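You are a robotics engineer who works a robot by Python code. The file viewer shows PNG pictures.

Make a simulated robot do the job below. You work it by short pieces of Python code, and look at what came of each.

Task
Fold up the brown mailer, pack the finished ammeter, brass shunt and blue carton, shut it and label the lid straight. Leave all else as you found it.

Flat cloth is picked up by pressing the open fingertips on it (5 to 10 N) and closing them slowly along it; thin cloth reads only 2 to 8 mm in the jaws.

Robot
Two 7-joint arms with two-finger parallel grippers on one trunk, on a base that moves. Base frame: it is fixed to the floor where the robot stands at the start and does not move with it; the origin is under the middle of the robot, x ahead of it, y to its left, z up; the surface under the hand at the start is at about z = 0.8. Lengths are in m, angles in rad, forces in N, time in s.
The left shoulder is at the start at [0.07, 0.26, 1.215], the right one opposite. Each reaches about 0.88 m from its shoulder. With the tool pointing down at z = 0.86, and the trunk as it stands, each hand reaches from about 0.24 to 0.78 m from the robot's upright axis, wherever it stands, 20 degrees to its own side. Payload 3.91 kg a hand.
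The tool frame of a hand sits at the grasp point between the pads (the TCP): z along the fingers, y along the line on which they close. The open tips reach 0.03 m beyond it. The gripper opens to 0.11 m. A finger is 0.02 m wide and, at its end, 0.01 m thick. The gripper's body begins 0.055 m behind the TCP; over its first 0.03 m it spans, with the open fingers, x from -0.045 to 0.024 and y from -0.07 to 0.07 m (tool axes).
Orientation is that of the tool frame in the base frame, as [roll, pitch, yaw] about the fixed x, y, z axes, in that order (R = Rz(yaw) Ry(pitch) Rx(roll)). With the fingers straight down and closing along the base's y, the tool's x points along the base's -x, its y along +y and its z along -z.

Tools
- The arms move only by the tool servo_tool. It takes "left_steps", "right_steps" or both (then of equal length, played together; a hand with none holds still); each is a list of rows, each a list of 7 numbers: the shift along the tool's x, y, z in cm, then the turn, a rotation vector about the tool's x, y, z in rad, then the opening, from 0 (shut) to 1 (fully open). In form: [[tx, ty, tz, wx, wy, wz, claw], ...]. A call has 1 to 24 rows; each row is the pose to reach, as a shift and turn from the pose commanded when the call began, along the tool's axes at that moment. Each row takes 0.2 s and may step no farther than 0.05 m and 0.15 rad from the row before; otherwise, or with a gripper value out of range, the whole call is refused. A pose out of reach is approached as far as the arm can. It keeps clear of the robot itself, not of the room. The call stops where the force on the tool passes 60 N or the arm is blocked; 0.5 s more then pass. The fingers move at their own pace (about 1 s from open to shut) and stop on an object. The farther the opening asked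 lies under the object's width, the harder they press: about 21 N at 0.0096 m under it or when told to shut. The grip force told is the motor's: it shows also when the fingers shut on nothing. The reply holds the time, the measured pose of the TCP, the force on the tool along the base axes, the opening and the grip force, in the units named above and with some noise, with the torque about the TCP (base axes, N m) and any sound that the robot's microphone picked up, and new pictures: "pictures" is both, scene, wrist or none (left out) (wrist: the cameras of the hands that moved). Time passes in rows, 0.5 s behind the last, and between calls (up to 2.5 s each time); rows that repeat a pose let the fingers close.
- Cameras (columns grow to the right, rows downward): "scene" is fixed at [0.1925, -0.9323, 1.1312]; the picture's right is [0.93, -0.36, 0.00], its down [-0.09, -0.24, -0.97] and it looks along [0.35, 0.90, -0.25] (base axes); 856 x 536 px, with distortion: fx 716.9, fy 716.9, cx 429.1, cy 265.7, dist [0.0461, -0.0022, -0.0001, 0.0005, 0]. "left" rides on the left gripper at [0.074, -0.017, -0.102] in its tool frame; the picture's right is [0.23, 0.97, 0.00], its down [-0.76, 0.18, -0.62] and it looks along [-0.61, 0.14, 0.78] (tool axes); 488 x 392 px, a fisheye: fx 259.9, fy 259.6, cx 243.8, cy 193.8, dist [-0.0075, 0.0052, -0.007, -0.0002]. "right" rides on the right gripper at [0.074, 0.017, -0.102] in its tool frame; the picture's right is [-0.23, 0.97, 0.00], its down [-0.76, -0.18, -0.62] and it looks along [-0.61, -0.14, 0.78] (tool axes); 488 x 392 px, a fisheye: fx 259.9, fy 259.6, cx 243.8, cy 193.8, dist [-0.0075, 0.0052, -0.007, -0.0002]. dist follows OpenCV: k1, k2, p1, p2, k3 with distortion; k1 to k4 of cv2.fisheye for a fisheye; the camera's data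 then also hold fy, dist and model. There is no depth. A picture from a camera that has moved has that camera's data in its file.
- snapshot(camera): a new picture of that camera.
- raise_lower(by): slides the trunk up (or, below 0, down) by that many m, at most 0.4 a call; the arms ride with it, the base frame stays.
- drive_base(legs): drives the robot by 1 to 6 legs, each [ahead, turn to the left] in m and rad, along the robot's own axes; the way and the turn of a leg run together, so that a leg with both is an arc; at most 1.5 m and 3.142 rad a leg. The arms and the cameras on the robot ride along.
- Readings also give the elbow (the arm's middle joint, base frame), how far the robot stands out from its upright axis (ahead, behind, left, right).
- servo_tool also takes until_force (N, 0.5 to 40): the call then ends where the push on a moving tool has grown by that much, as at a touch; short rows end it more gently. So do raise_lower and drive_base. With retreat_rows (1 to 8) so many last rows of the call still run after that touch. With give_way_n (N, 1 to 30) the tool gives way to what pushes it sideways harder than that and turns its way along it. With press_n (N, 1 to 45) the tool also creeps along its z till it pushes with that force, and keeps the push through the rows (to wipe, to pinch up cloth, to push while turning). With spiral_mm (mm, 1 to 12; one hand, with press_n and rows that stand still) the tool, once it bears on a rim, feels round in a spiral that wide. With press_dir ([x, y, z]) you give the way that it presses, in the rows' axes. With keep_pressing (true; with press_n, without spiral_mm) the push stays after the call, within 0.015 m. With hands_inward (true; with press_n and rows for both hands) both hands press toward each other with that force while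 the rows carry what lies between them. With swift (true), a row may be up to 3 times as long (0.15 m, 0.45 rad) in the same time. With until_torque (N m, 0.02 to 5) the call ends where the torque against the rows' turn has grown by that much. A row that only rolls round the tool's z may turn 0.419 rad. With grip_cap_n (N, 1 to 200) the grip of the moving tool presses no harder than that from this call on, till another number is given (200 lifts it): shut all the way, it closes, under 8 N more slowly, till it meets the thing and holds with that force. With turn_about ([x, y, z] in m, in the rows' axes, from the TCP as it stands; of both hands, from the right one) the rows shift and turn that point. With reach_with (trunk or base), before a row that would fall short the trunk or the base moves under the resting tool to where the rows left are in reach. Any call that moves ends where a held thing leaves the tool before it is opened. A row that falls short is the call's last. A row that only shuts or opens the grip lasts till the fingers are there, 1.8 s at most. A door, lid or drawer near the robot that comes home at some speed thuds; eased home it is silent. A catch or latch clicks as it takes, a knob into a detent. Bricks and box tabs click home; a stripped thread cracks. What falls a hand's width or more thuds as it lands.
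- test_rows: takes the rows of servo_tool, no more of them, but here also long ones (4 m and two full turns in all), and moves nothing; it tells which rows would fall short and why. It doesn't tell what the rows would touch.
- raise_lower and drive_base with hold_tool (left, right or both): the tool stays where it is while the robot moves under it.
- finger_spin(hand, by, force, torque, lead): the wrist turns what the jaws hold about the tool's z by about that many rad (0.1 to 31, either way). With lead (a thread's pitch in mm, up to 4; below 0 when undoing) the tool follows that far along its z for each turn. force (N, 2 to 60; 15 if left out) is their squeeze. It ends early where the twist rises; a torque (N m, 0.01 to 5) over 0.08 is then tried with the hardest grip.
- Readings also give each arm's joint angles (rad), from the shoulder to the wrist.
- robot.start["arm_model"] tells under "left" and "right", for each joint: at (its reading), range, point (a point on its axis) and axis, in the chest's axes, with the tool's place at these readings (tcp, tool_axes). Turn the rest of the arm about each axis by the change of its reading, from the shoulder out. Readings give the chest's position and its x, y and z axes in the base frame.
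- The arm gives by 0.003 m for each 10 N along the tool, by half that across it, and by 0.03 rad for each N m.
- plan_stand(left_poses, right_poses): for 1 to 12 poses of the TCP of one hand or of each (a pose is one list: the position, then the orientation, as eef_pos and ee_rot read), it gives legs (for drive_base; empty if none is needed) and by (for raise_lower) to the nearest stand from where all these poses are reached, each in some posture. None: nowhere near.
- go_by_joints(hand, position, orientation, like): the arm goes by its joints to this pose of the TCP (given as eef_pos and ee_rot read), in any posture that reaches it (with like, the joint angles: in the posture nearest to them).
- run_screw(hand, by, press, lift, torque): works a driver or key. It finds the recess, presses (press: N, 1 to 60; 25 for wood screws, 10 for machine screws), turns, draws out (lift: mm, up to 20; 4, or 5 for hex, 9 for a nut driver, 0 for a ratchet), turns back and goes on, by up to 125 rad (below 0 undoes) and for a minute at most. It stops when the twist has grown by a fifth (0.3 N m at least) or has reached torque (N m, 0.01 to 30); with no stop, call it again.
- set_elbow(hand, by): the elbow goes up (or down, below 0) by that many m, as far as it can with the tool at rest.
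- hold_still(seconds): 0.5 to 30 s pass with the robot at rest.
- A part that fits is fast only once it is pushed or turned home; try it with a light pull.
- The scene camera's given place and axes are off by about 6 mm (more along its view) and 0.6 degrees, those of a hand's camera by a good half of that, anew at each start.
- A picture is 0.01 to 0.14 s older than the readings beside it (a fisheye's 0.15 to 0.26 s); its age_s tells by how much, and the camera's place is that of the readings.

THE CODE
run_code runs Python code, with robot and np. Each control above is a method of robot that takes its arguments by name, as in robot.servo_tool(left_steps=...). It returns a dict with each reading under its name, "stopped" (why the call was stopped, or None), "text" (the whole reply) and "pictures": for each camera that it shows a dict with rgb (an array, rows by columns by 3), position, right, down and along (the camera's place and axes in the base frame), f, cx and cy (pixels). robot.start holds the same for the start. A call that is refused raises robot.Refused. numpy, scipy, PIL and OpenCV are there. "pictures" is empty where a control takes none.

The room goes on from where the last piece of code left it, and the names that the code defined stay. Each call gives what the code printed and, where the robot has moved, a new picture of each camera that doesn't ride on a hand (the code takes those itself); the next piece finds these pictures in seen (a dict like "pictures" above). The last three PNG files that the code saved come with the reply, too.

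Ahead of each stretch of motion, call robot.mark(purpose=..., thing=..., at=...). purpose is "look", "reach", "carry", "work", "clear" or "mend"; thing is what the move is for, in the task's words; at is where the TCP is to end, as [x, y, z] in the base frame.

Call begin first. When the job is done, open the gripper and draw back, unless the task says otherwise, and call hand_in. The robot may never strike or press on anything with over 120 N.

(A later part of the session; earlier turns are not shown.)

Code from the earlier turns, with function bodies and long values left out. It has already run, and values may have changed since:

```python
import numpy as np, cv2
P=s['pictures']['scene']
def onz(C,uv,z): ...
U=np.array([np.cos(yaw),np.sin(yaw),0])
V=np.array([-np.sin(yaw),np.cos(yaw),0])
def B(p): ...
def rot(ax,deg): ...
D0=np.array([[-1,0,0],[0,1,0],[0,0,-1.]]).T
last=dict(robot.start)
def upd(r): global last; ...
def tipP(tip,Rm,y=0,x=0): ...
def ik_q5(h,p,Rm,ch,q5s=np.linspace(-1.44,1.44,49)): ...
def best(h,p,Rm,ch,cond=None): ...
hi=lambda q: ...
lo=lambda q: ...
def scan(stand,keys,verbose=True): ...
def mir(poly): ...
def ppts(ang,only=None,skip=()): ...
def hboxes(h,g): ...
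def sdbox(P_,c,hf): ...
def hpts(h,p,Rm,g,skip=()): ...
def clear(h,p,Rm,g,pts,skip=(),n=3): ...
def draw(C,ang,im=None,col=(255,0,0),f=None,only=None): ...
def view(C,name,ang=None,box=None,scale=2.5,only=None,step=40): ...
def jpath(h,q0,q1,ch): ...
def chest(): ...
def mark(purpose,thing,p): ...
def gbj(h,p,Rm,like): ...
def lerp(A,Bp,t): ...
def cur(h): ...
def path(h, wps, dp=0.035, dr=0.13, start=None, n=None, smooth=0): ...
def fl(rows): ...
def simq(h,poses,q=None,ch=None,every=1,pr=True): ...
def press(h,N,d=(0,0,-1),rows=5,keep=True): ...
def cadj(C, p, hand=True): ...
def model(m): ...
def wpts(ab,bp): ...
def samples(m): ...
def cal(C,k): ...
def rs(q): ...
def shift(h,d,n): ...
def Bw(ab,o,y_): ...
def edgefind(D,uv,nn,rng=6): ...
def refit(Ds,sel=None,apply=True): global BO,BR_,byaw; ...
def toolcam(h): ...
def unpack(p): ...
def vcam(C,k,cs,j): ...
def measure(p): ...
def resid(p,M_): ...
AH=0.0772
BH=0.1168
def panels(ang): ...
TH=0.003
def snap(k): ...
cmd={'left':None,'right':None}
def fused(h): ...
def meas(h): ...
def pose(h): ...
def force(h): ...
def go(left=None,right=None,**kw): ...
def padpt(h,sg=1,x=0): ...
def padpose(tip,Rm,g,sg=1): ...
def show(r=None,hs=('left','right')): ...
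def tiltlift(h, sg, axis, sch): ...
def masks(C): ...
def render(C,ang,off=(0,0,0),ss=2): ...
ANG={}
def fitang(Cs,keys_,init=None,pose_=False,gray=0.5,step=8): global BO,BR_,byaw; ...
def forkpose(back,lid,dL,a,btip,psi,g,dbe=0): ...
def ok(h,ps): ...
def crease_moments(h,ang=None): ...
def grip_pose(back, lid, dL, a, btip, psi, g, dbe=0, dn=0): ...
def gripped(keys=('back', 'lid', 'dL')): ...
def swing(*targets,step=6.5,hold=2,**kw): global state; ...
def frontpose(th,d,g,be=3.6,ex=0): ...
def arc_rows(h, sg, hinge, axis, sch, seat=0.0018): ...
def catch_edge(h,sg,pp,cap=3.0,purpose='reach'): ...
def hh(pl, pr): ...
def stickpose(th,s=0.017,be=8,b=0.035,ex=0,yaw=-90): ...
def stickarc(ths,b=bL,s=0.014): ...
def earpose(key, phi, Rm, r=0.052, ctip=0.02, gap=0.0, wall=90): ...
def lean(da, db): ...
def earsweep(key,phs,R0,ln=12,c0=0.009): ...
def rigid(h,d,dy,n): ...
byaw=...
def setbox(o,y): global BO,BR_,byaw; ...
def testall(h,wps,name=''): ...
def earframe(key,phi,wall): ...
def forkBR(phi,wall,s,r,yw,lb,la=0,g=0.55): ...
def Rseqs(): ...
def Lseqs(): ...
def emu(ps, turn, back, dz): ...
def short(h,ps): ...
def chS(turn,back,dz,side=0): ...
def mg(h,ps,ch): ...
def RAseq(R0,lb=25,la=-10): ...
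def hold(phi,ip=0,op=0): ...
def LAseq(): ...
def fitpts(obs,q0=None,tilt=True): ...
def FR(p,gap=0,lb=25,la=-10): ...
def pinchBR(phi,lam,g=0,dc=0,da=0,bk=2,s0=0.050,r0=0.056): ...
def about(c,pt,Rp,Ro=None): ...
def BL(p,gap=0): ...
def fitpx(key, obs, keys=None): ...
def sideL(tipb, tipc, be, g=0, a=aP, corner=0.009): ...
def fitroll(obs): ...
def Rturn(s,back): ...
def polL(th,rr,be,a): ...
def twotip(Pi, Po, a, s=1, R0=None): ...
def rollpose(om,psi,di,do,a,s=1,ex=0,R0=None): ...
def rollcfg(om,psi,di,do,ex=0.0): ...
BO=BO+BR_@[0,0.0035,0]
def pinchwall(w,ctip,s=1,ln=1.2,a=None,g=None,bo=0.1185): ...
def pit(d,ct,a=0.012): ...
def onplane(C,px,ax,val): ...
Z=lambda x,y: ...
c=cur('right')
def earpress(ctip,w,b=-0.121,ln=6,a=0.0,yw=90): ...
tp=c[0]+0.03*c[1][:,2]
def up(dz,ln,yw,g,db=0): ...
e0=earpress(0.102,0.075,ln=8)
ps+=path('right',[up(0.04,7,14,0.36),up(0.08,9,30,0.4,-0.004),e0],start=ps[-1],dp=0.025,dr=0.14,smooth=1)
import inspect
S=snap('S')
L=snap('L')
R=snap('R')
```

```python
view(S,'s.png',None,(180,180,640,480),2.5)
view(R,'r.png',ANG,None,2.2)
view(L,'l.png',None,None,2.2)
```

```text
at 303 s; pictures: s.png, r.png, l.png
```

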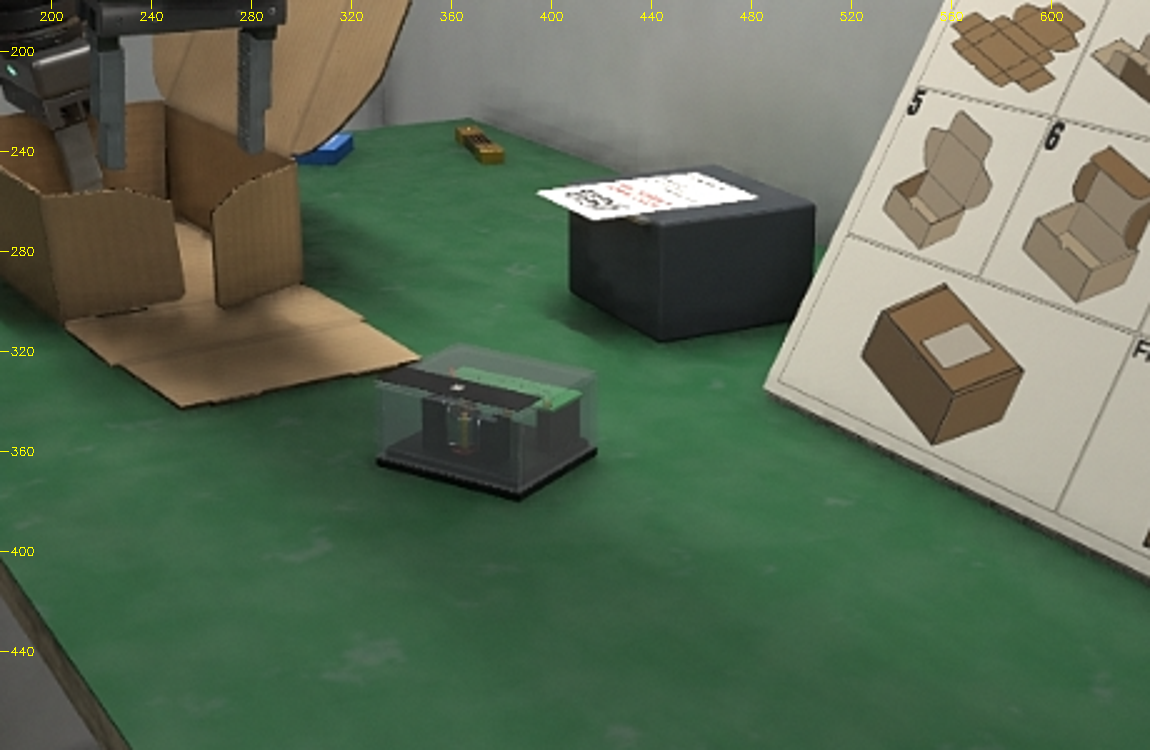

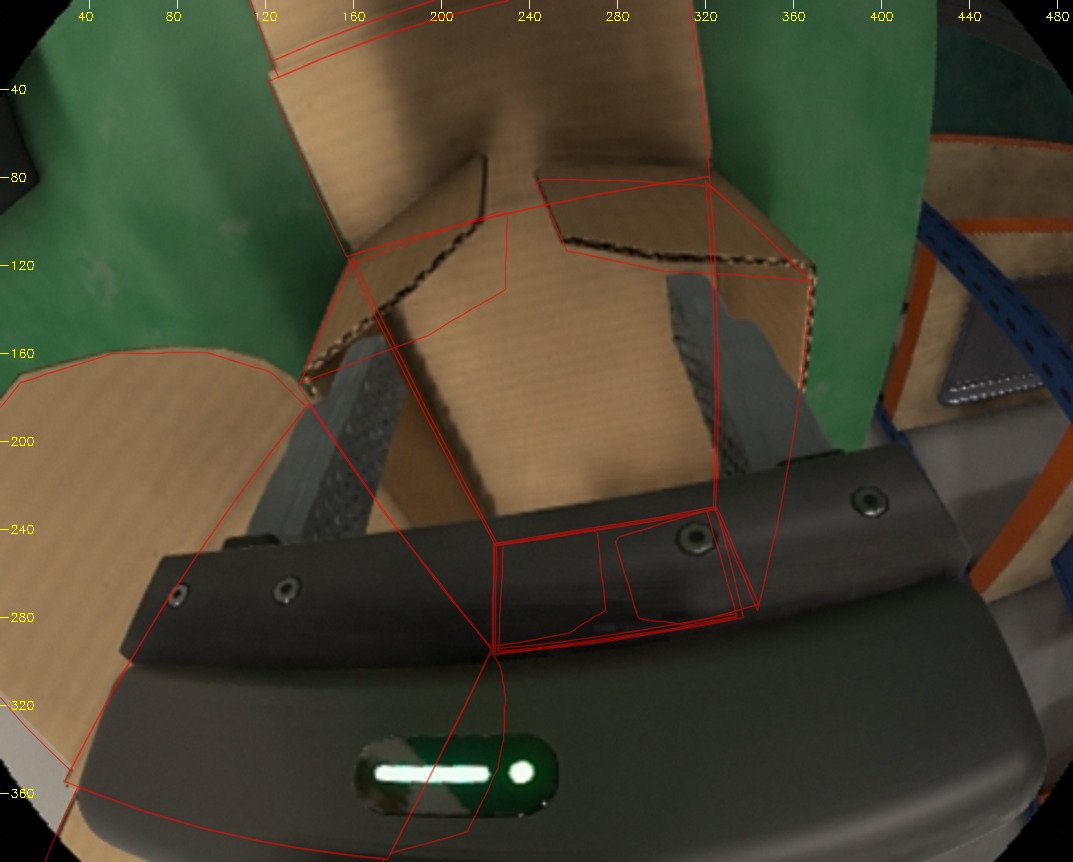

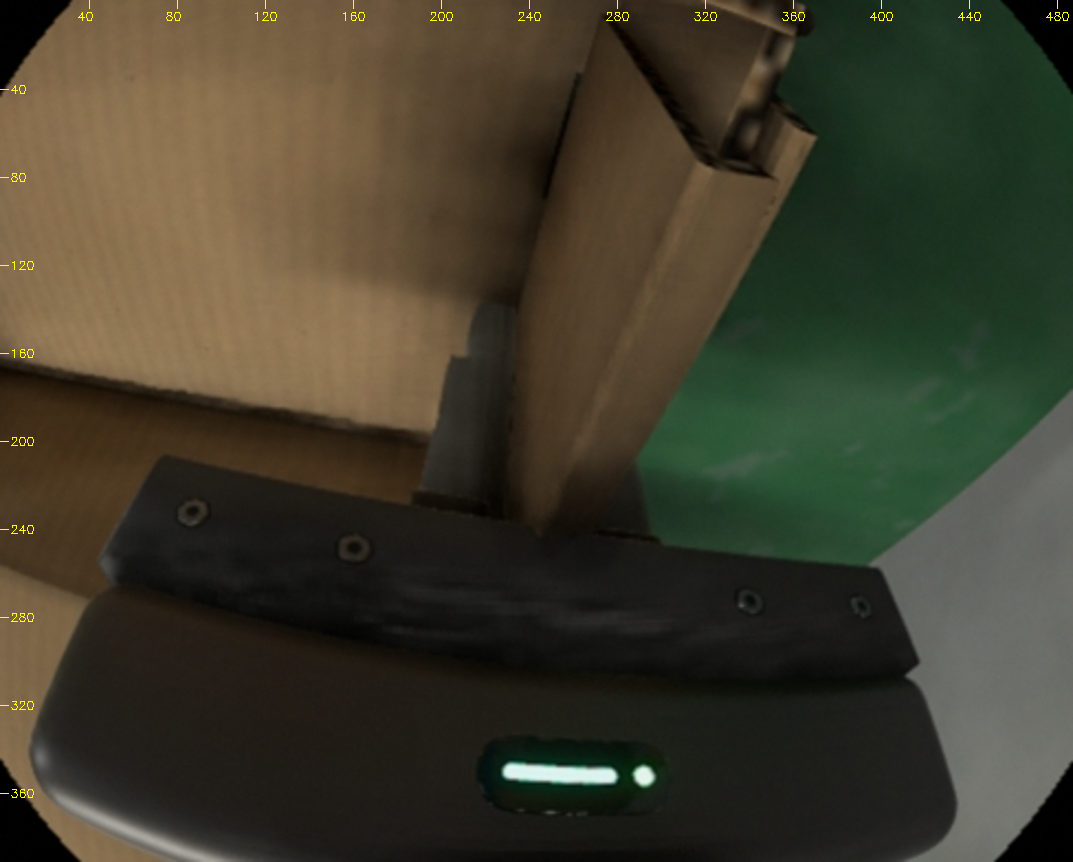

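```python
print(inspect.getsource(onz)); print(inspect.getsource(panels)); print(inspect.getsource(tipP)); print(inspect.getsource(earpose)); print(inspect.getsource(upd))
for nm,px,z in [('F hinge top',(368,121),0.080),('F c2',(300,115),0.084),('F c1',(254,109),0.075),('F foot',(243,79),0.012),('B hinge top',(138,172),0.079),('B c2',(190,128),0.076),('B c1',(218,103),0.064),('B foot',(219,70),0.004)]:
    print(nm,B(onz(R,*px,0.8+z)).round(4))
P=panels(ANG)
for k in('eFR','eBR','eFL','front'): print(k,np.round(P[k],4).tolist())
```

```text
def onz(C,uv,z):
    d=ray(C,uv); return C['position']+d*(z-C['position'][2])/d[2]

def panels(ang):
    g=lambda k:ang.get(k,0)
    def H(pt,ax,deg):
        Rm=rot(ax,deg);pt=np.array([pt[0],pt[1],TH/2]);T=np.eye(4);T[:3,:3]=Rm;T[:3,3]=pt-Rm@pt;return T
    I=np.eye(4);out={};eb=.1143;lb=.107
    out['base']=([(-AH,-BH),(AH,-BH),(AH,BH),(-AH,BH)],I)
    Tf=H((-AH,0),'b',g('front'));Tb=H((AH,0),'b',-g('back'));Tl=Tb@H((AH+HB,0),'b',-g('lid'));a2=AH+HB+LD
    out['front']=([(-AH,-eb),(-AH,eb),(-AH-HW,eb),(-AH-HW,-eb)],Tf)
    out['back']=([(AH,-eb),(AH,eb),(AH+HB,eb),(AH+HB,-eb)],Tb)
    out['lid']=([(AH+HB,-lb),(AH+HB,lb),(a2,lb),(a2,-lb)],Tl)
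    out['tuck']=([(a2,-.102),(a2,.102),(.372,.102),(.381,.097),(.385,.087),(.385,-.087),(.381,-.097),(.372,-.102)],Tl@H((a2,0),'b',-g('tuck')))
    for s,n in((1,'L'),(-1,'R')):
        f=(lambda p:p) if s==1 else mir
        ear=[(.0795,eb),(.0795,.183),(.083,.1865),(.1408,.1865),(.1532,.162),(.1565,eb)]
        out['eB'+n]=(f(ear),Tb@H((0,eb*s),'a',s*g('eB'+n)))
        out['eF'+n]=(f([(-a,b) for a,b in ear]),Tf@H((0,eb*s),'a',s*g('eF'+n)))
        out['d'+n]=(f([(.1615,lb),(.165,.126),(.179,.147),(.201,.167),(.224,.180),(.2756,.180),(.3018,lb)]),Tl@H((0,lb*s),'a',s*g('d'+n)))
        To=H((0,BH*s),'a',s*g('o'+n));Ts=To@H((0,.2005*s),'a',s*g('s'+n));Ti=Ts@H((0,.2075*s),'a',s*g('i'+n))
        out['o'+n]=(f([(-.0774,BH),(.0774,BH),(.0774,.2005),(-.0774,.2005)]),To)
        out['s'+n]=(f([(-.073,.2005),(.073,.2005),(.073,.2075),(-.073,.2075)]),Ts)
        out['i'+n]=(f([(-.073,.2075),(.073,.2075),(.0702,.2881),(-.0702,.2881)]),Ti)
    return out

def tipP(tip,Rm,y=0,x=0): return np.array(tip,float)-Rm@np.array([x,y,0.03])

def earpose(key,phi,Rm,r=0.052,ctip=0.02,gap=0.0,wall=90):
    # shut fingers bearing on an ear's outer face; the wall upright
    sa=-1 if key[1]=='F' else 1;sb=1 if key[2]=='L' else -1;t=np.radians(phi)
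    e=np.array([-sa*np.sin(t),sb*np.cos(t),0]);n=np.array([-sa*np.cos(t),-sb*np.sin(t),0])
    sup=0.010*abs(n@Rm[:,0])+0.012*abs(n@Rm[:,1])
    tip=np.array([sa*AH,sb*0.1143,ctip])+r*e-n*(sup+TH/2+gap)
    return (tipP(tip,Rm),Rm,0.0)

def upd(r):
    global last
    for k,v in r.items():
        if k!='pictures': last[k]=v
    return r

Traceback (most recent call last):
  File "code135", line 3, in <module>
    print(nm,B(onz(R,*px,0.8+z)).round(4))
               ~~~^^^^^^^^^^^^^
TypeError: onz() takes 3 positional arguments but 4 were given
at 303 s; pictures: none, as the robot has not moved
```

```python
for nm,px,z in [('F hinge top',(368,121),0.080),('F c2',(300,115),0.084),('F c1',(254,109),0.075),('F foot',(243,79),0.012),('B hinge top',(138,172),0.079),('B c2',(190,128),0.076),('B c1',(218,103),0.064),('B foot',(219,70),0.004)]:
    print(nm,B(onz(R,px,0.8+z)).round(4))
def PP(k,ang=None):
    pts,T=panels(ang or ANG)[k];return np.array([(T@[x,y,TH/2,1])[:3] for x,y in pts])
for k in('eFR','eBR','eFL','front'): print(k,np.round(PP(k),4).tolist())
print(cur('right'),cur('left'))
```

```text
F hinge top [-0.0875 -0.1176  0.08  ]
F c2 [-0.0412 -0.132   0.084 ]
F c1 [-0.0152 -0.1369  0.075 ]
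F foot [-0.0096 -0.1338  0.012 ]
B hinge top [ 0.0761 -0.1124  0.079 ]
B c2 [ 0.0266 -0.1345  0.076 ]
B c1 [ 0.0067 -0.1411  0.064 ]
B foot [ 0.0083 -0.1439  0.004 ]
eFR [[-0.0775, -0.1143, 0.0038], [-0.0121, -0.1332, 0.0126], [-0.0092, -0.1342, 0.0165], [-0.0169, -0.1342, 0.0738], [-0.0419, -0.1274, 0.083], [-0.0878, -0.1143, 0.0801]]
eBR [[0.0772, -0.1143, 0.0038], [0.0088, -0.1203, 0.0039], [0.0053, -0.1206, 0.0074], [0.0054, -0.1206, 0.0652], [0.0298, -0.1185, 0.0776], [0.0773, -0.1143, 0.0808]]
eFL [[-0.0775, 0.1143, 0.0038], [-0.0094, 0.1143, 0.013], [-0.0064, 0.1143, 0.0169], [-0.0142, 0.1143, 0.0742], [-0.0401, 0.1143, 0.0832], [-0.0878, 0.1143, 0.0801]]
front [[-0.0772, -0.1143, 0.0015], [-0.0772, 0.1143, 0.0015], [-0.0882, 0.1143, 0.0826], [-0.0882, -0.1143, 0.0826]]
(array([-0.00154499, -0.12736401,  0.12576327]), array([[-0.0018115 , -0.99999614, -0.00210669],
       [-0.9906917 ,  0.00150789,  0.1361164 ],
       [-0.1361127 ,  0.00233366, -0.99069061]]), np.float64(0.6818181818181818)) (array([0.00538084, 0.11243954, 0.0359252 ]), array([[-0.97812884, -0.00177297,  0.2079924 ],
       [ 0.00132157,  0.99989051,  0.01473821],
       [-0.20799576,  0.01469075, -0.9780194 ]]), 0)
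at 303 s; pictures: none, as the robot has not moved
```

```python
p1=earpress(0.087,0.075,b=-0.129,ln=8,a=-0.0045)
p2=earpress(0.081,0.075,b=-0.129,ln=8,a=-0.001)
p3=earpress(0.0755,0.075,b=-0.129,ln=8,a=0.007)
ps=[p1,p2,p3,p3]
if ok('right',ps):
    mark('work','front wall of the mailer',p3[0])
    r=go(right=ps,until_force=16)
    print(r['text'])
    r=upd(robot.hold_still(seconds=0.5));print(r['text'])
    S=snap('S'); L=snap('L'); R=snap('R')
    view(S,'s.png',None,(80,180,400,380),3.5)
    view(R,'r.png',ANG,None,2.0)
    view(L,'l.png',None,None,2.0)
    print(meas('right')[0],meas('left')[0])
```

```text
clock: 304.9
left_eef_pos: [0.2958, 0.3939, 0.8369]
left_ee_rot: [3.127, 0.208, -2.934]
left_wrist_force: [0.5, 2.1, 25.4]
left_still pressing with: 26
left_moment: [-0.83, 0.85, 0.03]
left_width: 0.0092
left_gripper_force: 9.7
left_joint angles: [0.979, 0.618, -1.691, 1.587, -0.902, -0.613, 2.162]
left_elbow: [0.0936, 0.5393, 1.1963]
right_eef_pos: [0.3465, 0.1541, 0.9088]
right_ee_rot: [-3.139, 0.139, -1.364]
right_wrist_force: [-5.2, -2.9, 11.7]
right_moment: [-0.04, -0.09, -0.1]
right_width: 0.0735
right_gripper_force: 0.0
right_joint angles: [1.171, 0.077, -1.773, 1.548, -1.176, -0.398, 1.6]
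right_elbow: [0.442, -0.0891, 1.2325]
right joints allow a turn about the tool's z of: [1.571, -4.887]
trunk travel left (down, up): [-0.894, 0.046]
robot x, y, heading: [-0.0412, -0.0127, 0.401]
stands out: [0.512, 0.284, 0.527, 0.33]
chest position: [-0.0449, -0.0176, 1.3844]
chest axes: [[0.9204, 0.3909, 0.0032], [-0.3909, 0.9204, 0.0009], [-0.0026, -0.0021, 1.0]]
stops so far: 2, the hardest at 108 N
clock: 305.4
left_eef_pos: [0.2953, 0.3941, 0.8349]
left_ee_rot: [3.125, 0.208, -2.932]
left_wrist_force: [0.2, 1.5, 24.8]
left_mean force: [-0.09, 0.97, 23.88]
left_still pressing with: 26
left_moment: [-0.73, 0.49, 0.1]
left_width: 0.0093
left_gripper_force: 9.7
left_joint angles: [0.977, 0.616, -1.693, 1.585, -0.901, -0.616, 2.162]
left_elbow: [0.0901, 0.534, 1.1971]
right_eef_pos: [0.3464, 0.1555, 0.9094]
right_ee_rot: [-3.136, 0.14, -1.366]
right_wrist_force: [-4.7, -3.3, 10.0]
right_mean force: [-4.18, -3.47, 11.24]
right_moment: [0.0, -0.17, -0.11]
right_width: 0.0742
right_gripper_force: 0.1
right_joint angles: [1.173, 0.077, -1.775, 1.548, -1.176, -0.403, 1.604]
right_elbow: [0.4428, -0.0887, 1.2324]
trunk travel left (down, up): [-0.894, 0.046]
robot x, y, heading: [-0.0412, -0.0127, 0.401]
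stands out: [0.512, 0.284, 0.526, 0.33]
chest position: [-0.0449, -0.0178, 1.3844]
chest axes: [[0.9204, 0.391, 0.0033], [-0.391, 0.9204, 0.001], [-0.0027, -0.0022, 1.0]]
heard: click, click
stops so far: 2, the hardest at 108 N
[ 0.00526862 -0.13163192  0.10922079] [0.00553927 0.11192177 0.03562507]
at 305 s; pictures: scene, s.png, r.png, l.png
```

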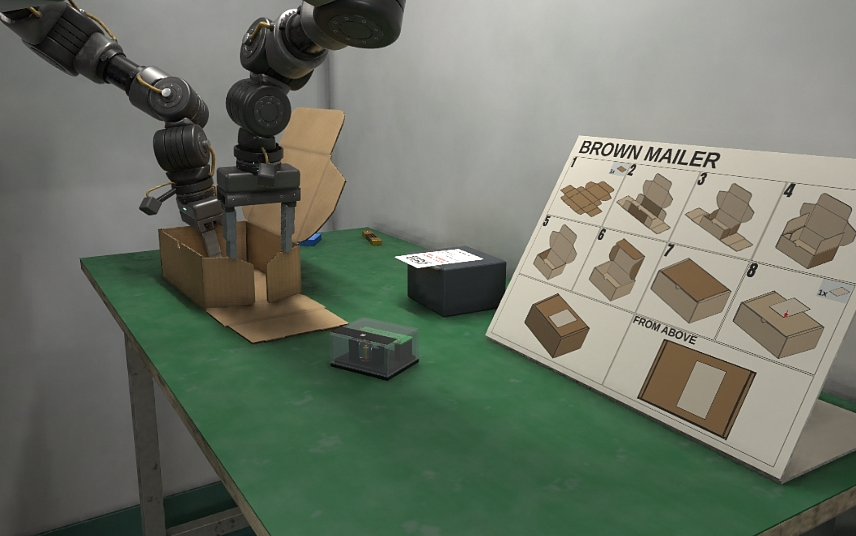

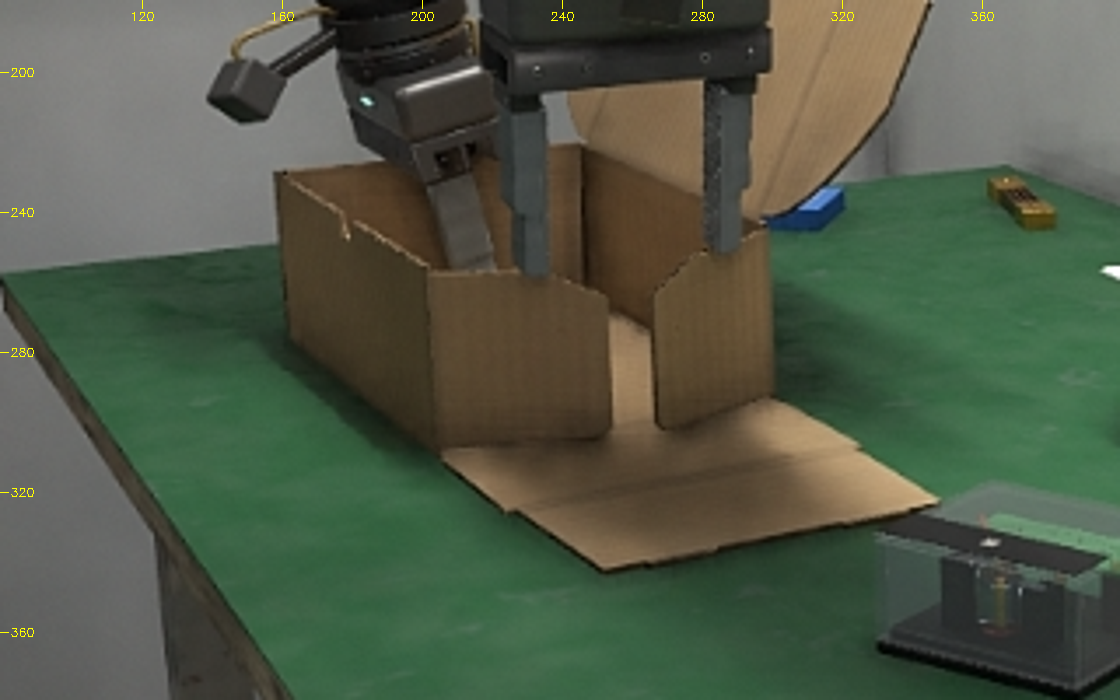

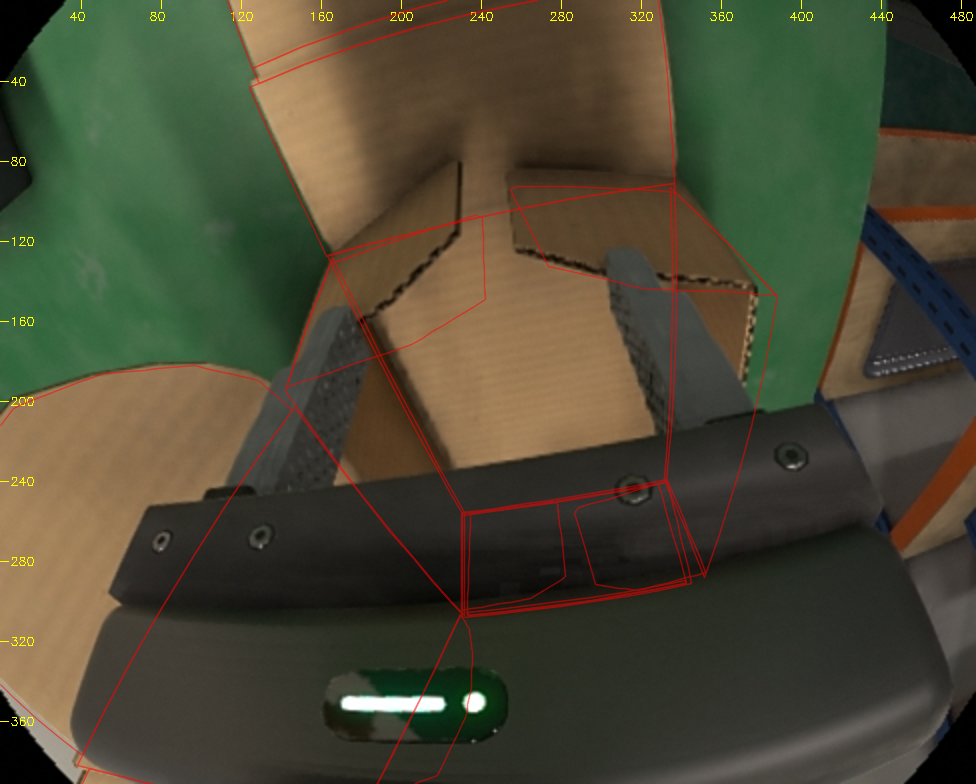

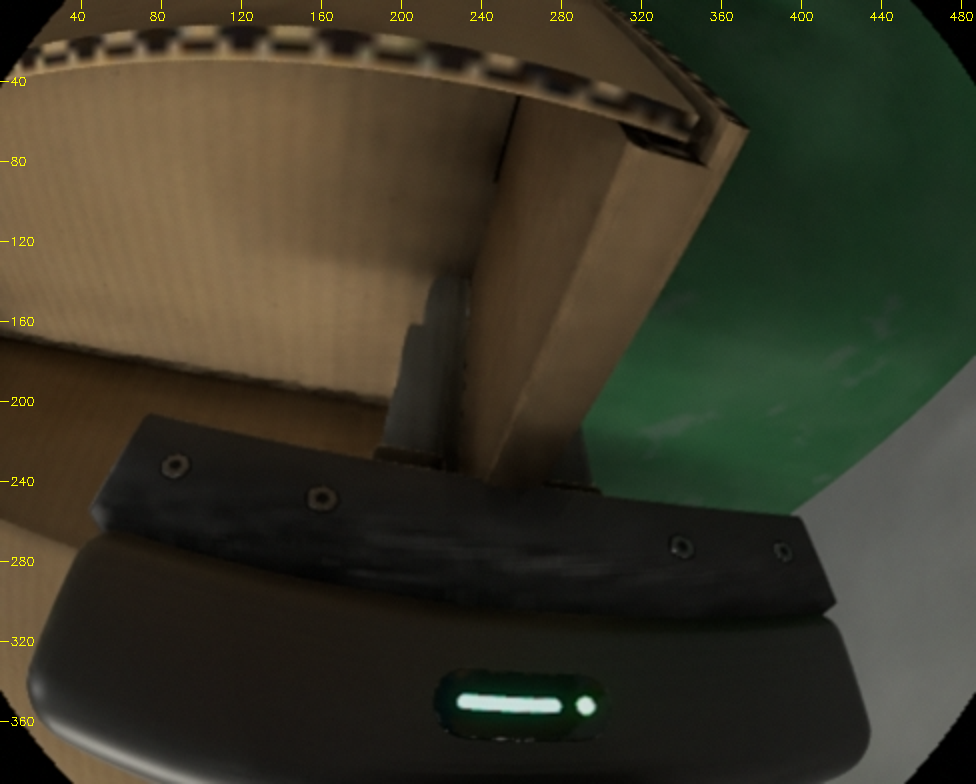

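```python
ANG.update(front=89,eBR=63,eFR=72,sL=90,iL=90)
fitang([S,L,R],['front','eBR','eFR','lid','dR'],pose_=True,step=4)
view(R,'r.png',ANG,None,2.0);view(S,'s.png',ANG,(80,80,400,380),3)
```

```text
pose shift mm/deg [-2.4 -1.4] 0.53
{'back': 89.9, 'lid': -26.0, 'dL': 8.3, 'tuck': 0.7, 'eBL': 90, 'eBR': 66.8, 'front': 89.0, 'eFL': 90, 'eFR': 75.0, 'oL': 90, 'sL': 90, 'iL': 90, 'dR': -2.1}
at 305 s; pictures: r.png, s.png
```

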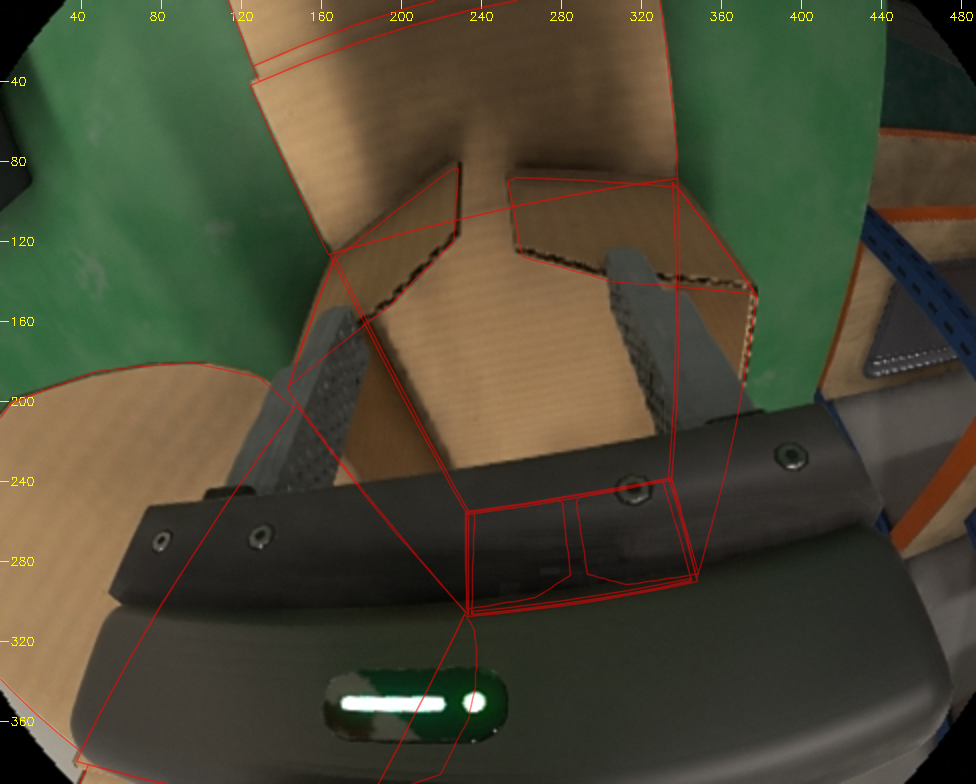

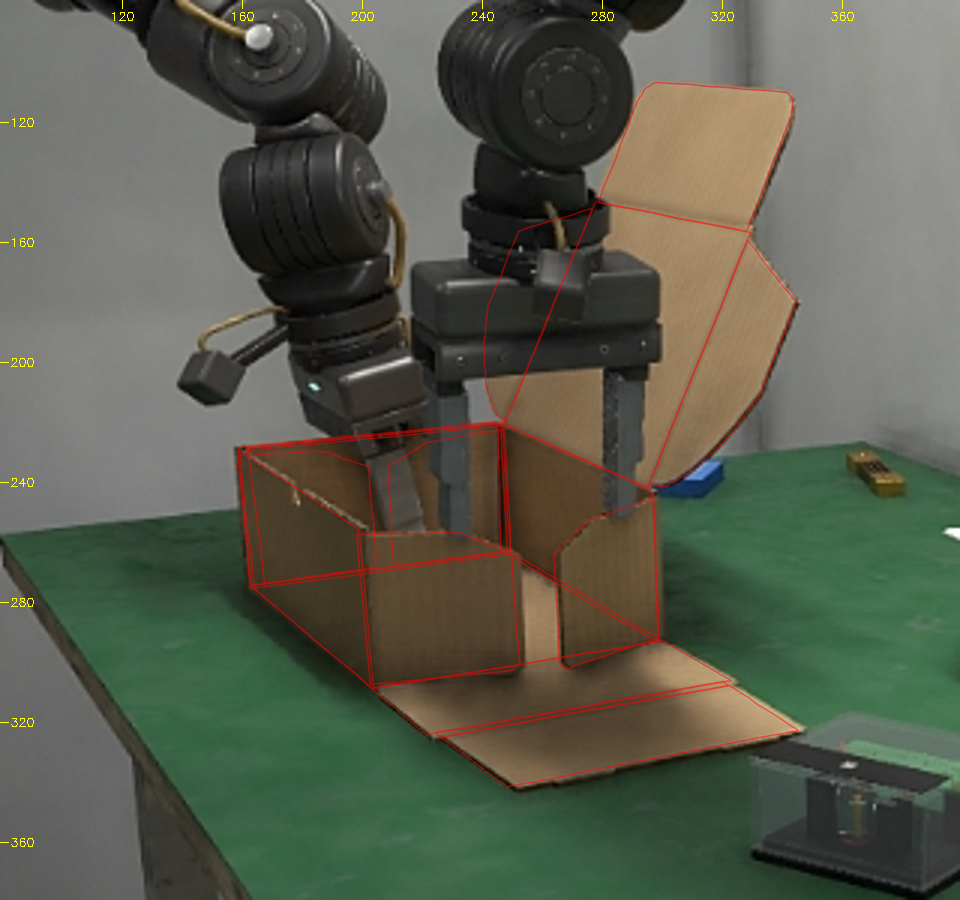

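```python
import linecache
names=sorted([k for k in linecache.cache if k.startswith('code')],key=lambda s:int(s[4:]))
def earang(q,h='right'):
    P=hpts(h,*q,skip=('body','aux','flange','wrist','cam','stalk'));P=P[P[:,2]<0.078];o=[]
    for sa in(-1,1):
        da=AH-sa*P[:,0];db=P[:,1]+0.1143;r=np.hypot(da,db);ph=np.degrees(np.arctan2(da,-db))+np.degrees(0.0015/r)
        m=r<0.070
        o.append((round(ph[m].max(),1),round(r[m][ph[m].argmax()],3)) if m.any() else None)
    return o
cmd['right']=None;c=cur('right')
EP=lambda ct,w,b,ln=8:earpress(ct,w,b=b,ln=ln,a=0.0)
w_in=[EP(0.090,0.072,-0.135),EP(0.086,0.058,-0.155),EP(0.03,0.05,-0.155),EP(0.014,0.05,-0.148)]
w_fold=[EP(0.014,0.05,-0.126),EP(0.014,0.05,-0.108),EP(0.014,0.06,-0.090),EP(0.014,0.075,-0.078),EP(0.014,0.0885,-0.073)]
for q in w_in[2:]+w_fold: print(earang(q),hh(cur('left'),q),clear('right',*q,ppts(ANG,skip=['eFR','eBR']),n=1))
p1=path('right',w_in,dp=0.022);p2=path('right',w_fold,start=w_in[-1],dp=0.012)
print(len(p1),len(p2),short('right',p1+p2));qs=simq('right',p1+p2,every=4)
print([clear('right',*q,ppts(ANG),n=1)[0] for q in p1])
def sideR(tipb,tipc,be,g=0,a=0.0,corner=0.009,R0=None):
    Rm=rot('a',be)@(D0 if R0 is None else R0);y=Rm[:,1]*np.sign(Rm[1,1])
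    return (np.array([a,-tipb,tipc])-y*(0.055*g+corner)-0.03*Rm[:,2],Rm,g)
def polR(th,rr,be,a=0.0): t=np.radians(th);return sideR(BH+rr*np.cos(t),TH/2+rr*np.sin(t),be,a=a)
seq=[EP(0.02,0.04,-0.16),sideR(0.305,0.0115,20),polR(9,.1625,20),polR(48,.154,20),polR(91,.14,10),twotip([0.103,0.124],[0.156,0.071],0,-1)]+[rollpose(*x,0,-1) for x in[(85,170,.055,.066),(90,215,.058,.045),(90,257,.068,.019)]]+[pinchwall(.01,.017,-1,a=0)]
Rp=rot('b',-12)@seq[-1][1];seq.append((tipP([0.01,-0.114,0.007],Rp),Rp,0))
q=qs[-1];st=w_fold[-1]
for i,s_ in enumerate(seq):
    pp=path('right',[s_],start=st,dp=0.02,dr=0.1);print(i,end='');q=simq('right',pp,q=q,every=99)[-1];st=s_
testall('right',w_in+w_fold+seq)
```

```text
[(np.float64(60.9), np.float64(0.061)), (np.float64(60.9), np.float64(0.061))] (0.1642, 'R:aux', 'L:body') [(0.0207, 'body', 'dR')]
[(np.float64(67.0), np.float64(0.057)), (np.float64(67.0), np.float64(0.057))] (0.1574, 'R:aux', 'L:body') [(0.0096, 'tip+', 'oR')]
[(np.float64(89.7), np.float64(0.052)), (np.float64(89.7), np.float64(0.052))] (0.1354, 'R:aux', 'L:body') [(0.0097, 'tip+', 'oR')]
[(np.float64(112.9), np.float64(0.045)), (np.float64(112.9), np.float64(0.045))] (0.1174, 'R:aux', 'L:body') [(0.0097, 'tip+', 'base')]
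[(np.float64(136.8), np.float64(0.044)), (np.float64(136.8), np.float64(0.044))] (0.0994, 'R:aux', 'L:body') [(0.0097, 'tip+', 'base')]
[(np.float64(152.9), np.float64(0.049)), (np.float64(152.9), np.float64(0.049))] (0.0874, 'R:aux', 'L:body') [(0.0097, 'tip+', 'base')]
[(np.float64(162.2), np.float64(0.051)), (np.float64(162.2), np.float64(0.051))] (0.0824, 'R:aux', 'L:body') [(0.0097, 'body', 'dR')]
5 7 ok
   3 e0.000 [ 1.1   0.14 -1.82  1.52 -1.07 -0.44  1.48] el [ 0.41 -0.19  1.21]
   7 e0.000 [ 1.06  0.02 -1.83  1.34 -1.03 -0.41  1.42] el [ 0.39 -0.15  1.19]
   11 e0.000 [ 1.06 -0.1  -1.83  1.18 -1.04 -0.37  1.4 ] el [ 0.38 -0.11  1.2 ]
[(0.0106, 'tip-', 'eBR'), (0.0094, 'tip-', 'eBR'), (0.0071, 'tip-', 'eBR'), (0.0066, 'tip-', 'eBR'), (0.001, 'tip-', 'eBR')]
0   4 e0.000 [ 1.07  0.14 -1.84  1.49 -1.04 -0.45  1.44] el [ 0.41 -0.19  1.2 ]
1   15 e0.000 [ 0.76  0.71 -1.5   1.76 -0.82 -0.47  2.46] el [ 0.34 -0.41  1.16]
2   1 e0.000 [ 0.79  0.65 -1.5   1.79 -0.89 -0.5   2.55] el [ 0.35 -0.39  1.16]
3   5 e0.000 [ 0.94  0.53 -1.41  1.95 -1.21 -0.52  2.94] el [ 0.39 -0.34  1.19]
4   5 e0.043 [ 1.04  0.12 -1.38  1.61 -1.45 -0.51  2.98] el [ 0.41 -0.19  1.2 ]
5   6 e0.000 [ 0.54  0.46 -1.05  1.77 -0.84 -0.43  2.32] el [ 0.3  -0.34  1.09]
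6   3 e0.000 [ 0.72  0.23 -1.16  1.62 -1.15 -0.66  2.62] el [ 0.34 -0.25  1.11]
7   3 e0.000 [ 0.88 -0.03 -1.36  1.26 -1.39 -0.69  2.86] el [ 0.36 -0.14  1.15]
8   1 e0.000 [ 0.91 -0.12 -1.48  1.05 -1.4  -0.65  2.85] el [ 0.35 -0.1   1.16]
9   0 e0.000 [ 0.9  -0.09 -1.47  1.1  -1.39 -0.66  2.85] el [ 0.35 -0.12  1.16]
10   2 e0.000 [ 0.85 -0.08 -1.52  1.19 -1.32 -0.9   2.9 ] el [ 0.34 -0.12  1.14]
 right hand would fall short: row 14, 15 (row 14: joint 5, 7 at its end (1 is at the shoulder); short by 0.077 m and 0.14 rad; another posture of the arm reaches the last pose; with reach_with the robot looks for a place from which the rows are in reach)
at 305 s; pictures: scene
```

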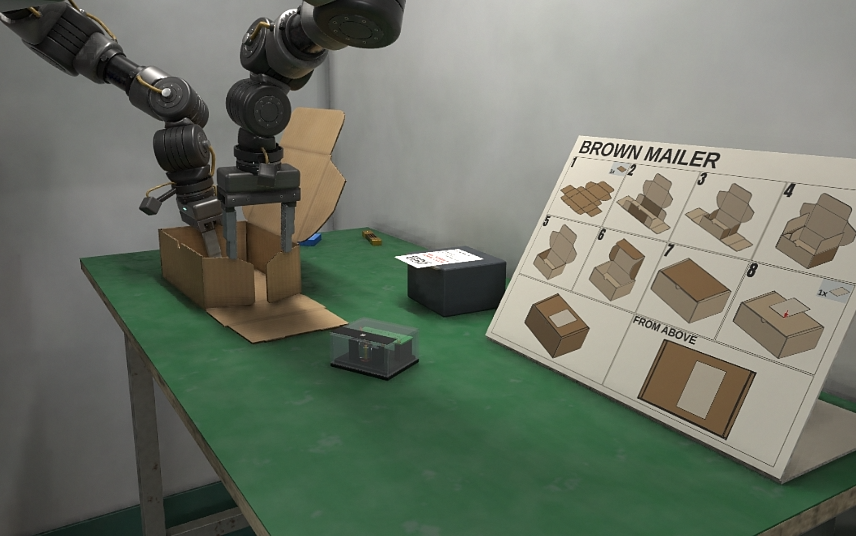

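```python
def palm(s,ct=0.007,a=0.01,pit=12,ln=1.2):
    q=pinchwall(.0095,ct,s,ln=ln,a=a);Rp=rot('b',-pit)@q[1];return (tipP(q[0]+0.03*q[1][:,2],Rp),Rp,0)
for a_ in(0.0,0.02):
    seq=[EP(0.02,0.04,-0.16),sideR(0.305,0.0115,22,a=a_),polR(29,.158,24,a_),polR(58,.151,30,a_),polR(91,.14,36,a_),twotip([0.103,0.124],[0.156,0.071],a_,-1)]+[rollpose(*x,a_,-1) for x in[(85,170,.055,.066),(90,215,.058,.045),(90,238,.064,.028),(90,257,.068,.019)]]+[pinchwall(.01,.017,-1,a=a_),palm(-1)]
    q=qs[-1];st=w_fold[-1]
    for i,s_ in enumerate(seq):
        pp=path('right',[s_],start=st,dp=0.02,dr=0.1);print(i,end='');q=simq('right',pp,q=q,every=99)[-1];st=s_
    testall('right',[w_in[1],w_fold[-1]]+seq)
print('ammeter',[B(np.r_[u*U[:2]+v*V[:2],0.8]).round(3) for u,v in[(0.359,-0.192),(0.398,-0.265),(0.457,-0.236),(0.57,0.01),(0.57,-0.1)]])
q=sideR(0.31,0.0115,22);P=hpts('right',*q);print(P[P[:,2]<0.075][:,1].min())
```

```text
0   4 e0.000 [ 1.07  0.14 -1.84  1.49 -1.04 -0.45  1.44] el [ 0.41 -0.19  1.2 ]
1   15 e0.000 [ 0.74  0.73 -1.5   1.76 -0.78 -0.44  2.42] el [ 0.34 -0.42  1.16]
2   4 e0.000 [ 0.85  0.67 -1.46  1.91 -0.95 -0.49  2.66] el [ 0.36 -0.39  1.18]
3   3 e0.000 [ 0.91  0.59 -1.41  1.98 -0.98 -0.48  2.79] el [ 0.38 -0.37  1.18]
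4   4 e0.000 [ 0.9   0.43 -1.39  1.87 -0.91 -0.49  2.76] el [ 0.39 -0.31  1.17]
5   3 e0.000 [ 0.73  0.52 -1.38  1.79 -0.62 -0.37  2.44] el [ 0.35 -0.35  1.13]
6   3 e0.000 [ 0.89  0.27 -1.45  1.65 -0.97 -0.55  2.75] el [ 0.38 -0.25  1.15]
7   3 e0.000 [ 0.94 -0.02 -1.47  1.28 -1.33 -0.61  2.91] el [ 0.37 -0.14  1.17]
8   0 e0.000 [ 0.94 -0.06 -1.51  1.18 -1.33 -0.6   2.89] el [ 0.36 -0.12  1.16]
9   0 e0.000 [ 0.95 -0.13 -1.56  1.07 -1.37 -0.59  2.89] el [ 0.36 -0.1   1.17]
10   0 e0.000 [ 0.94 -0.09 -1.55  1.11 -1.36 -0.6   2.89] el [ 0.36 -0.11  1.16]
11   2 e0.000 [ 0.87 -0.08 -1.56  1.2  -1.31 -0.87  2.93] el [ 0.35 -0.12  1.14]
 every row is in reach
0   4 e0.000 [ 1.07  0.14 -1.84  1.49 -1.04 -0.45  1.44] el [ 0.41 -0.19  1.2 ]
1   15 e0.000 [ 0.77  0.71 -1.48  1.7  -0.8  -0.4   2.4 ] el [ 0.34 -0.41  1.17]
2   4 e0.000 [ 0.87  0.66 -1.44  1.85 -0.96 -0.44  2.63] el [ 0.37 -0.39  1.18]
3   3 e0.000 [ 0.92  0.59 -1.39  1.92 -0.98 -0.43  2.75] el [ 0.38 -0.36  1.19]
4   4 e0.000 [ 0.91  0.43 -1.38  1.81 -0.91 -0.45  2.73] el [ 0.39 -0.31  1.17]
5   3 e0.000 [ 0.75  0.51 -1.36  1.73 -0.64 -0.32  2.43] el [ 0.35 -0.34  1.14]
6   3 e0.000 [ 0.91  0.26 -1.44  1.59 -0.97 -0.5   2.71] el [ 0.39 -0.25  1.16]
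7   3 e0.000 [ 0.98 -0.03 -1.51  1.23 -1.29 -0.54  2.87] el [ 0.38 -0.13  1.18]
8   0 e0.000 [ 0.97 -0.07 -1.54  1.12 -1.28 -0.54  2.84] el [ 0.37 -0.12  1.18]
9   0 e0.000 [ 0.98 -0.13 -1.59  1.   -1.32 -0.53  2.84] el [ 0.36 -0.1   1.18]
10   0 e0.000 [ 0.97 -0.1  -1.58  1.05 -1.31 -0.54  2.84] el [ 0.37 -0.11  1.18]
11   2 e0.000 [ 0.87 -0.08 -1.57  1.2  -1.31 -0.87  2.93] el [ 0.35 -0.12  1.15]
 every row is in reach
ammeter [array([-0.016, -0.416,  0.   ]), array([ 0.019, -0.491,  0.   ]), array([ 0.079, -0.465,  0.   ]), array([ 0.204, -0.225,  0.   ]), array([ 0.199, -0.335,  0.   ])]
-0.41508908495112873
at 305 s; pictures: scene
```

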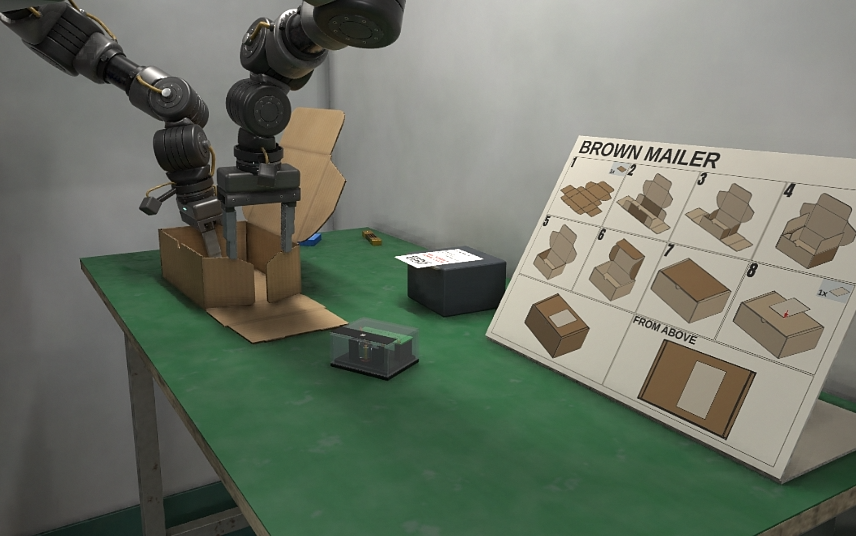

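```python
w_in=[EP(0.090,0.072,-0.135),EP(0.086,0.058,-0.156),EP(0.035,0.05,-0.157),EP(0.014,0.05,-0.151)]
p1=path('right',w_in,dp=0.016);p2=path('right',w_fold,start=w_in[-1],dp=0.010)
print(len(p1),len(p2),[clear('right',*q,ppts(ANG),n=1)[0][0] for q in p1])
ps=p1+p2+[p2[-1]]*2
if ok('right',ps):
    mark('work','right ears of the brown mailer',ps[-1][0]);r=go(right=ps);show(r)
    S=snap('S'); L=snap('L'); R=snap('R')
    m=meas('right');print(earang((m[0],m[1],last['right_width']/0.11)))
    ANG.update(eBR=162,eFR=162)
    view(S,'s.png',ANG,(100,140,380,360),3.5)
    view(R,'r.png',ANG,None,2.0)
```

```text
7 8 [0.0109, 0.0118, 0.0095, 0.0087, 0.0082, 0.0069, 0.0029]
  > left_still pressing with: 26
  > stops so far: 2, the hardest at 108 N
l p [0.0085 0.1138 0.0348] z [ 0.204  0.016 -0.979] x [-0.98  0.01 -0.2 ] F [-2.7 -0.1 25.9] M [-0.59  0.2   0.07] w 0.0093 g 9.9 
   q [ 0.98  0.62 -1.69  1.59 -0.9  -0.62  2.16] el [0.18 0.51 1.2 ]
r p [ 0.0013 -0.0783  0.04  ] z [-0.001  0.142 -0.99 ] x [ 0.   -0.99 -0.14] F [-0.6 -0.3 -0.6] M [-0.03  0.04  0.  ] w 0.0887 g 0.0 
   q [ 1.06 -0.09 -1.84  1.18 -1.02 -0.37  1.39] el [ 0.38 -0.11  1.19]
t 308.9 chest z 1.385
[(np.float64(160.5), np.float64(0.05)), (np.float64(163.5), np.float64(0.05))]
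at 309 s; pictures: scene, s.png, r.png
```

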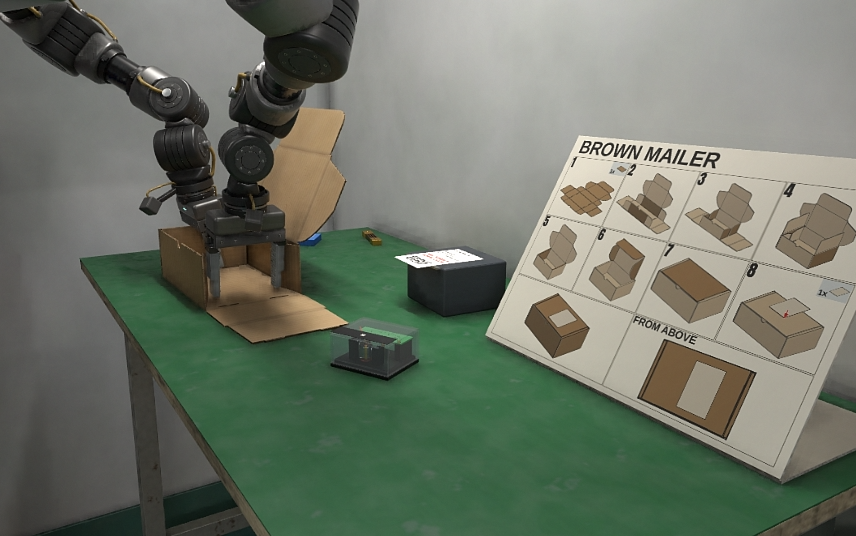

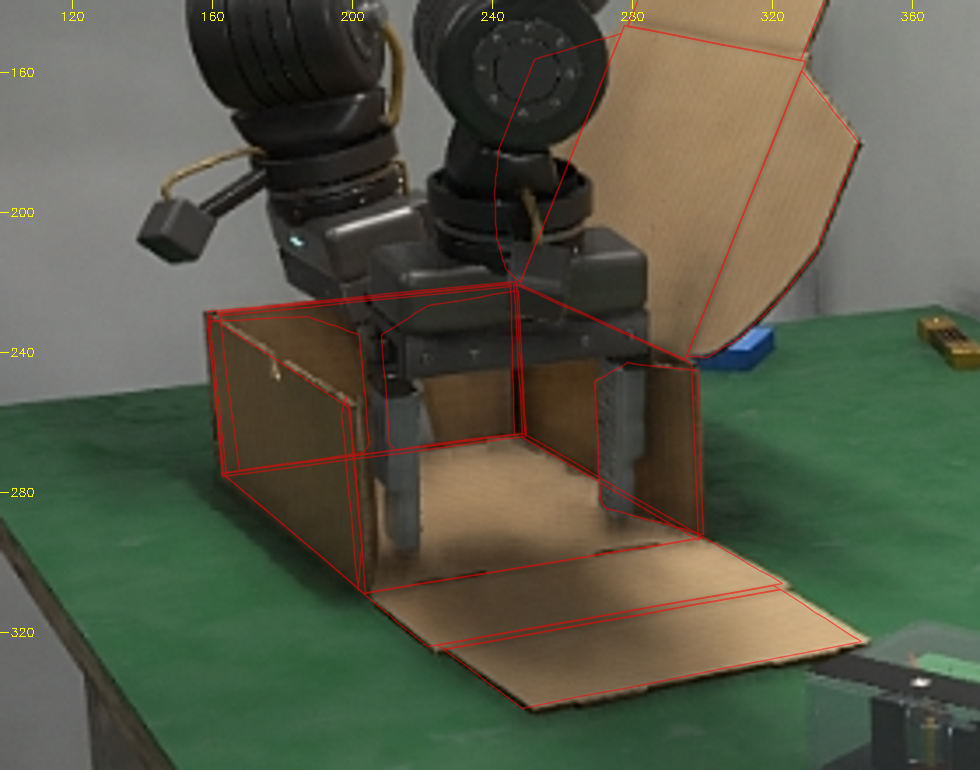

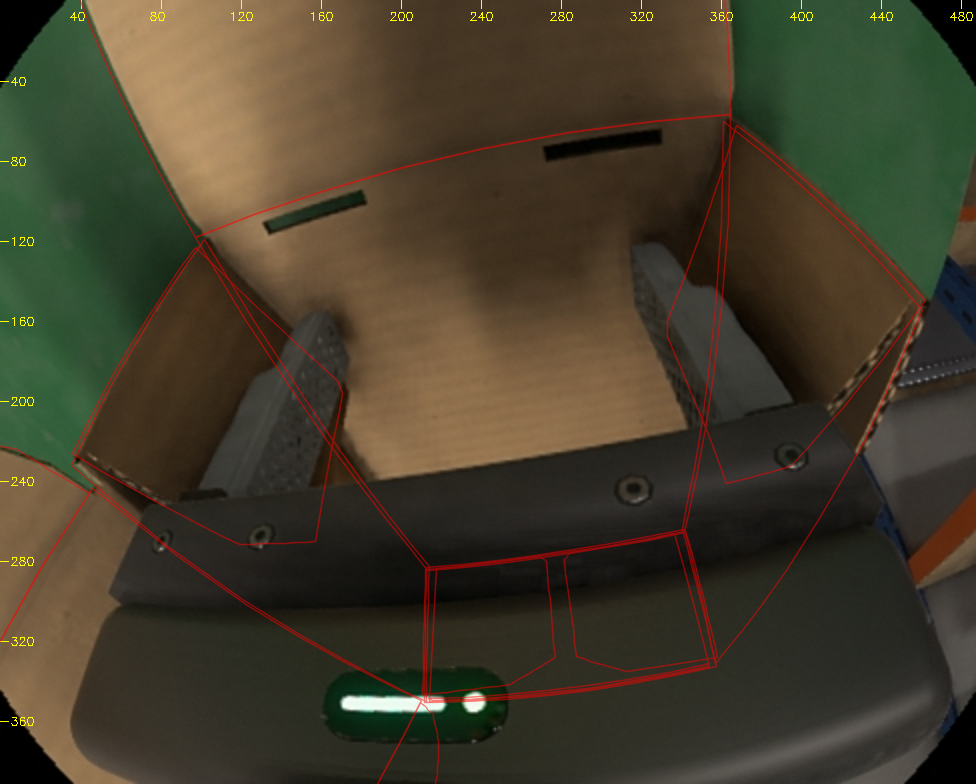

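```python
w_out=[EP(0.014,0.072,-0.079),EP(0.014,0.055,-0.092),EP(0.016,0.04,-0.112),EP(0.022,0.025,-0.135),EP(0.036,0.012,-0.160,ln=10)]
ps=path('right',w_out,dp=0.013)
print(len(ps),[earang(q)[0] for q in ps])
if ok('right',ps):
    mark('work','right ears of the brown mailer',cur('right')[0]);upd(robot.hold_still(seconds=2.0))
    mark('clear','right ears of the brown mailer',ps[-1][0]);r=go(right=ps+[ps[-1]]);show(r)
    S=snap('S'); L=snap('L'); R=snap('R')
    fitang([S,R],['eBR','eFR'],dict(eBR=98,eFR=98),step=6)
    view(S,'s.png',ANG,(100,140,380,360),3.5)
    view(R,'r.png',ANG,None,2.0)
```

```text
8 [(np.float64(146.9), np.float64(0.048)), (np.float64(130.2), np.float64(0.044)), (np.float64(114.1), np.float64(0.049)), (np.float64(99.6), np.float64(0.049)), (np.float64(87.0), np.float64(0.063)), (np.float64(77.9), np.float64(0.068)), (np.float64(69.2), np.float64(0.069)), (np.float64(55.3), np.float64(0.068))]
  > left_still pressing with: 26
  > stops so far: 2, the hardest at 108 N
l p [0.0092 0.1132 0.0345] z [ 0.202  0.015 -0.979] x [-0.98  0.01 -0.2 ] F [-0.4 -0.9 24.9] M [-0.49  0.83  0.01] w 0.0093 g 10.3 
   q [ 0.98  0.62 -1.69  1.59 -0.91 -0.61  2.17] el [0.18 0.51 1.2 ]
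r p [-0.0002 -0.1651  0.0648] z [-0.003  0.176 -0.984] x [-0.   -0.98 -0.18] F [ 0.1 -0.2  0.2] M [ 0.01 -0.01  0.  ] w 0.0117 g 0.0 
   q [ 1.1   0.18 -1.83  1.57 -1.03 -0.45  1.47] el [ 0.42 -0.2   1.2 ]
t 313.1 chest z 1.3833
{'back': 89.9, 'lid': -26.0, 'dL': 8.3, 'tuck': 0.7, 'eBL': 90, 'eBR': 98.0, 'front': 89.0, 'eFL': 90, 'eFR': 98.0, 'oL': 90, 'sL': 90, 'iL': 90, 'dR': -2.1}
at 313 s; pictures: scene, s.png, r.png
```

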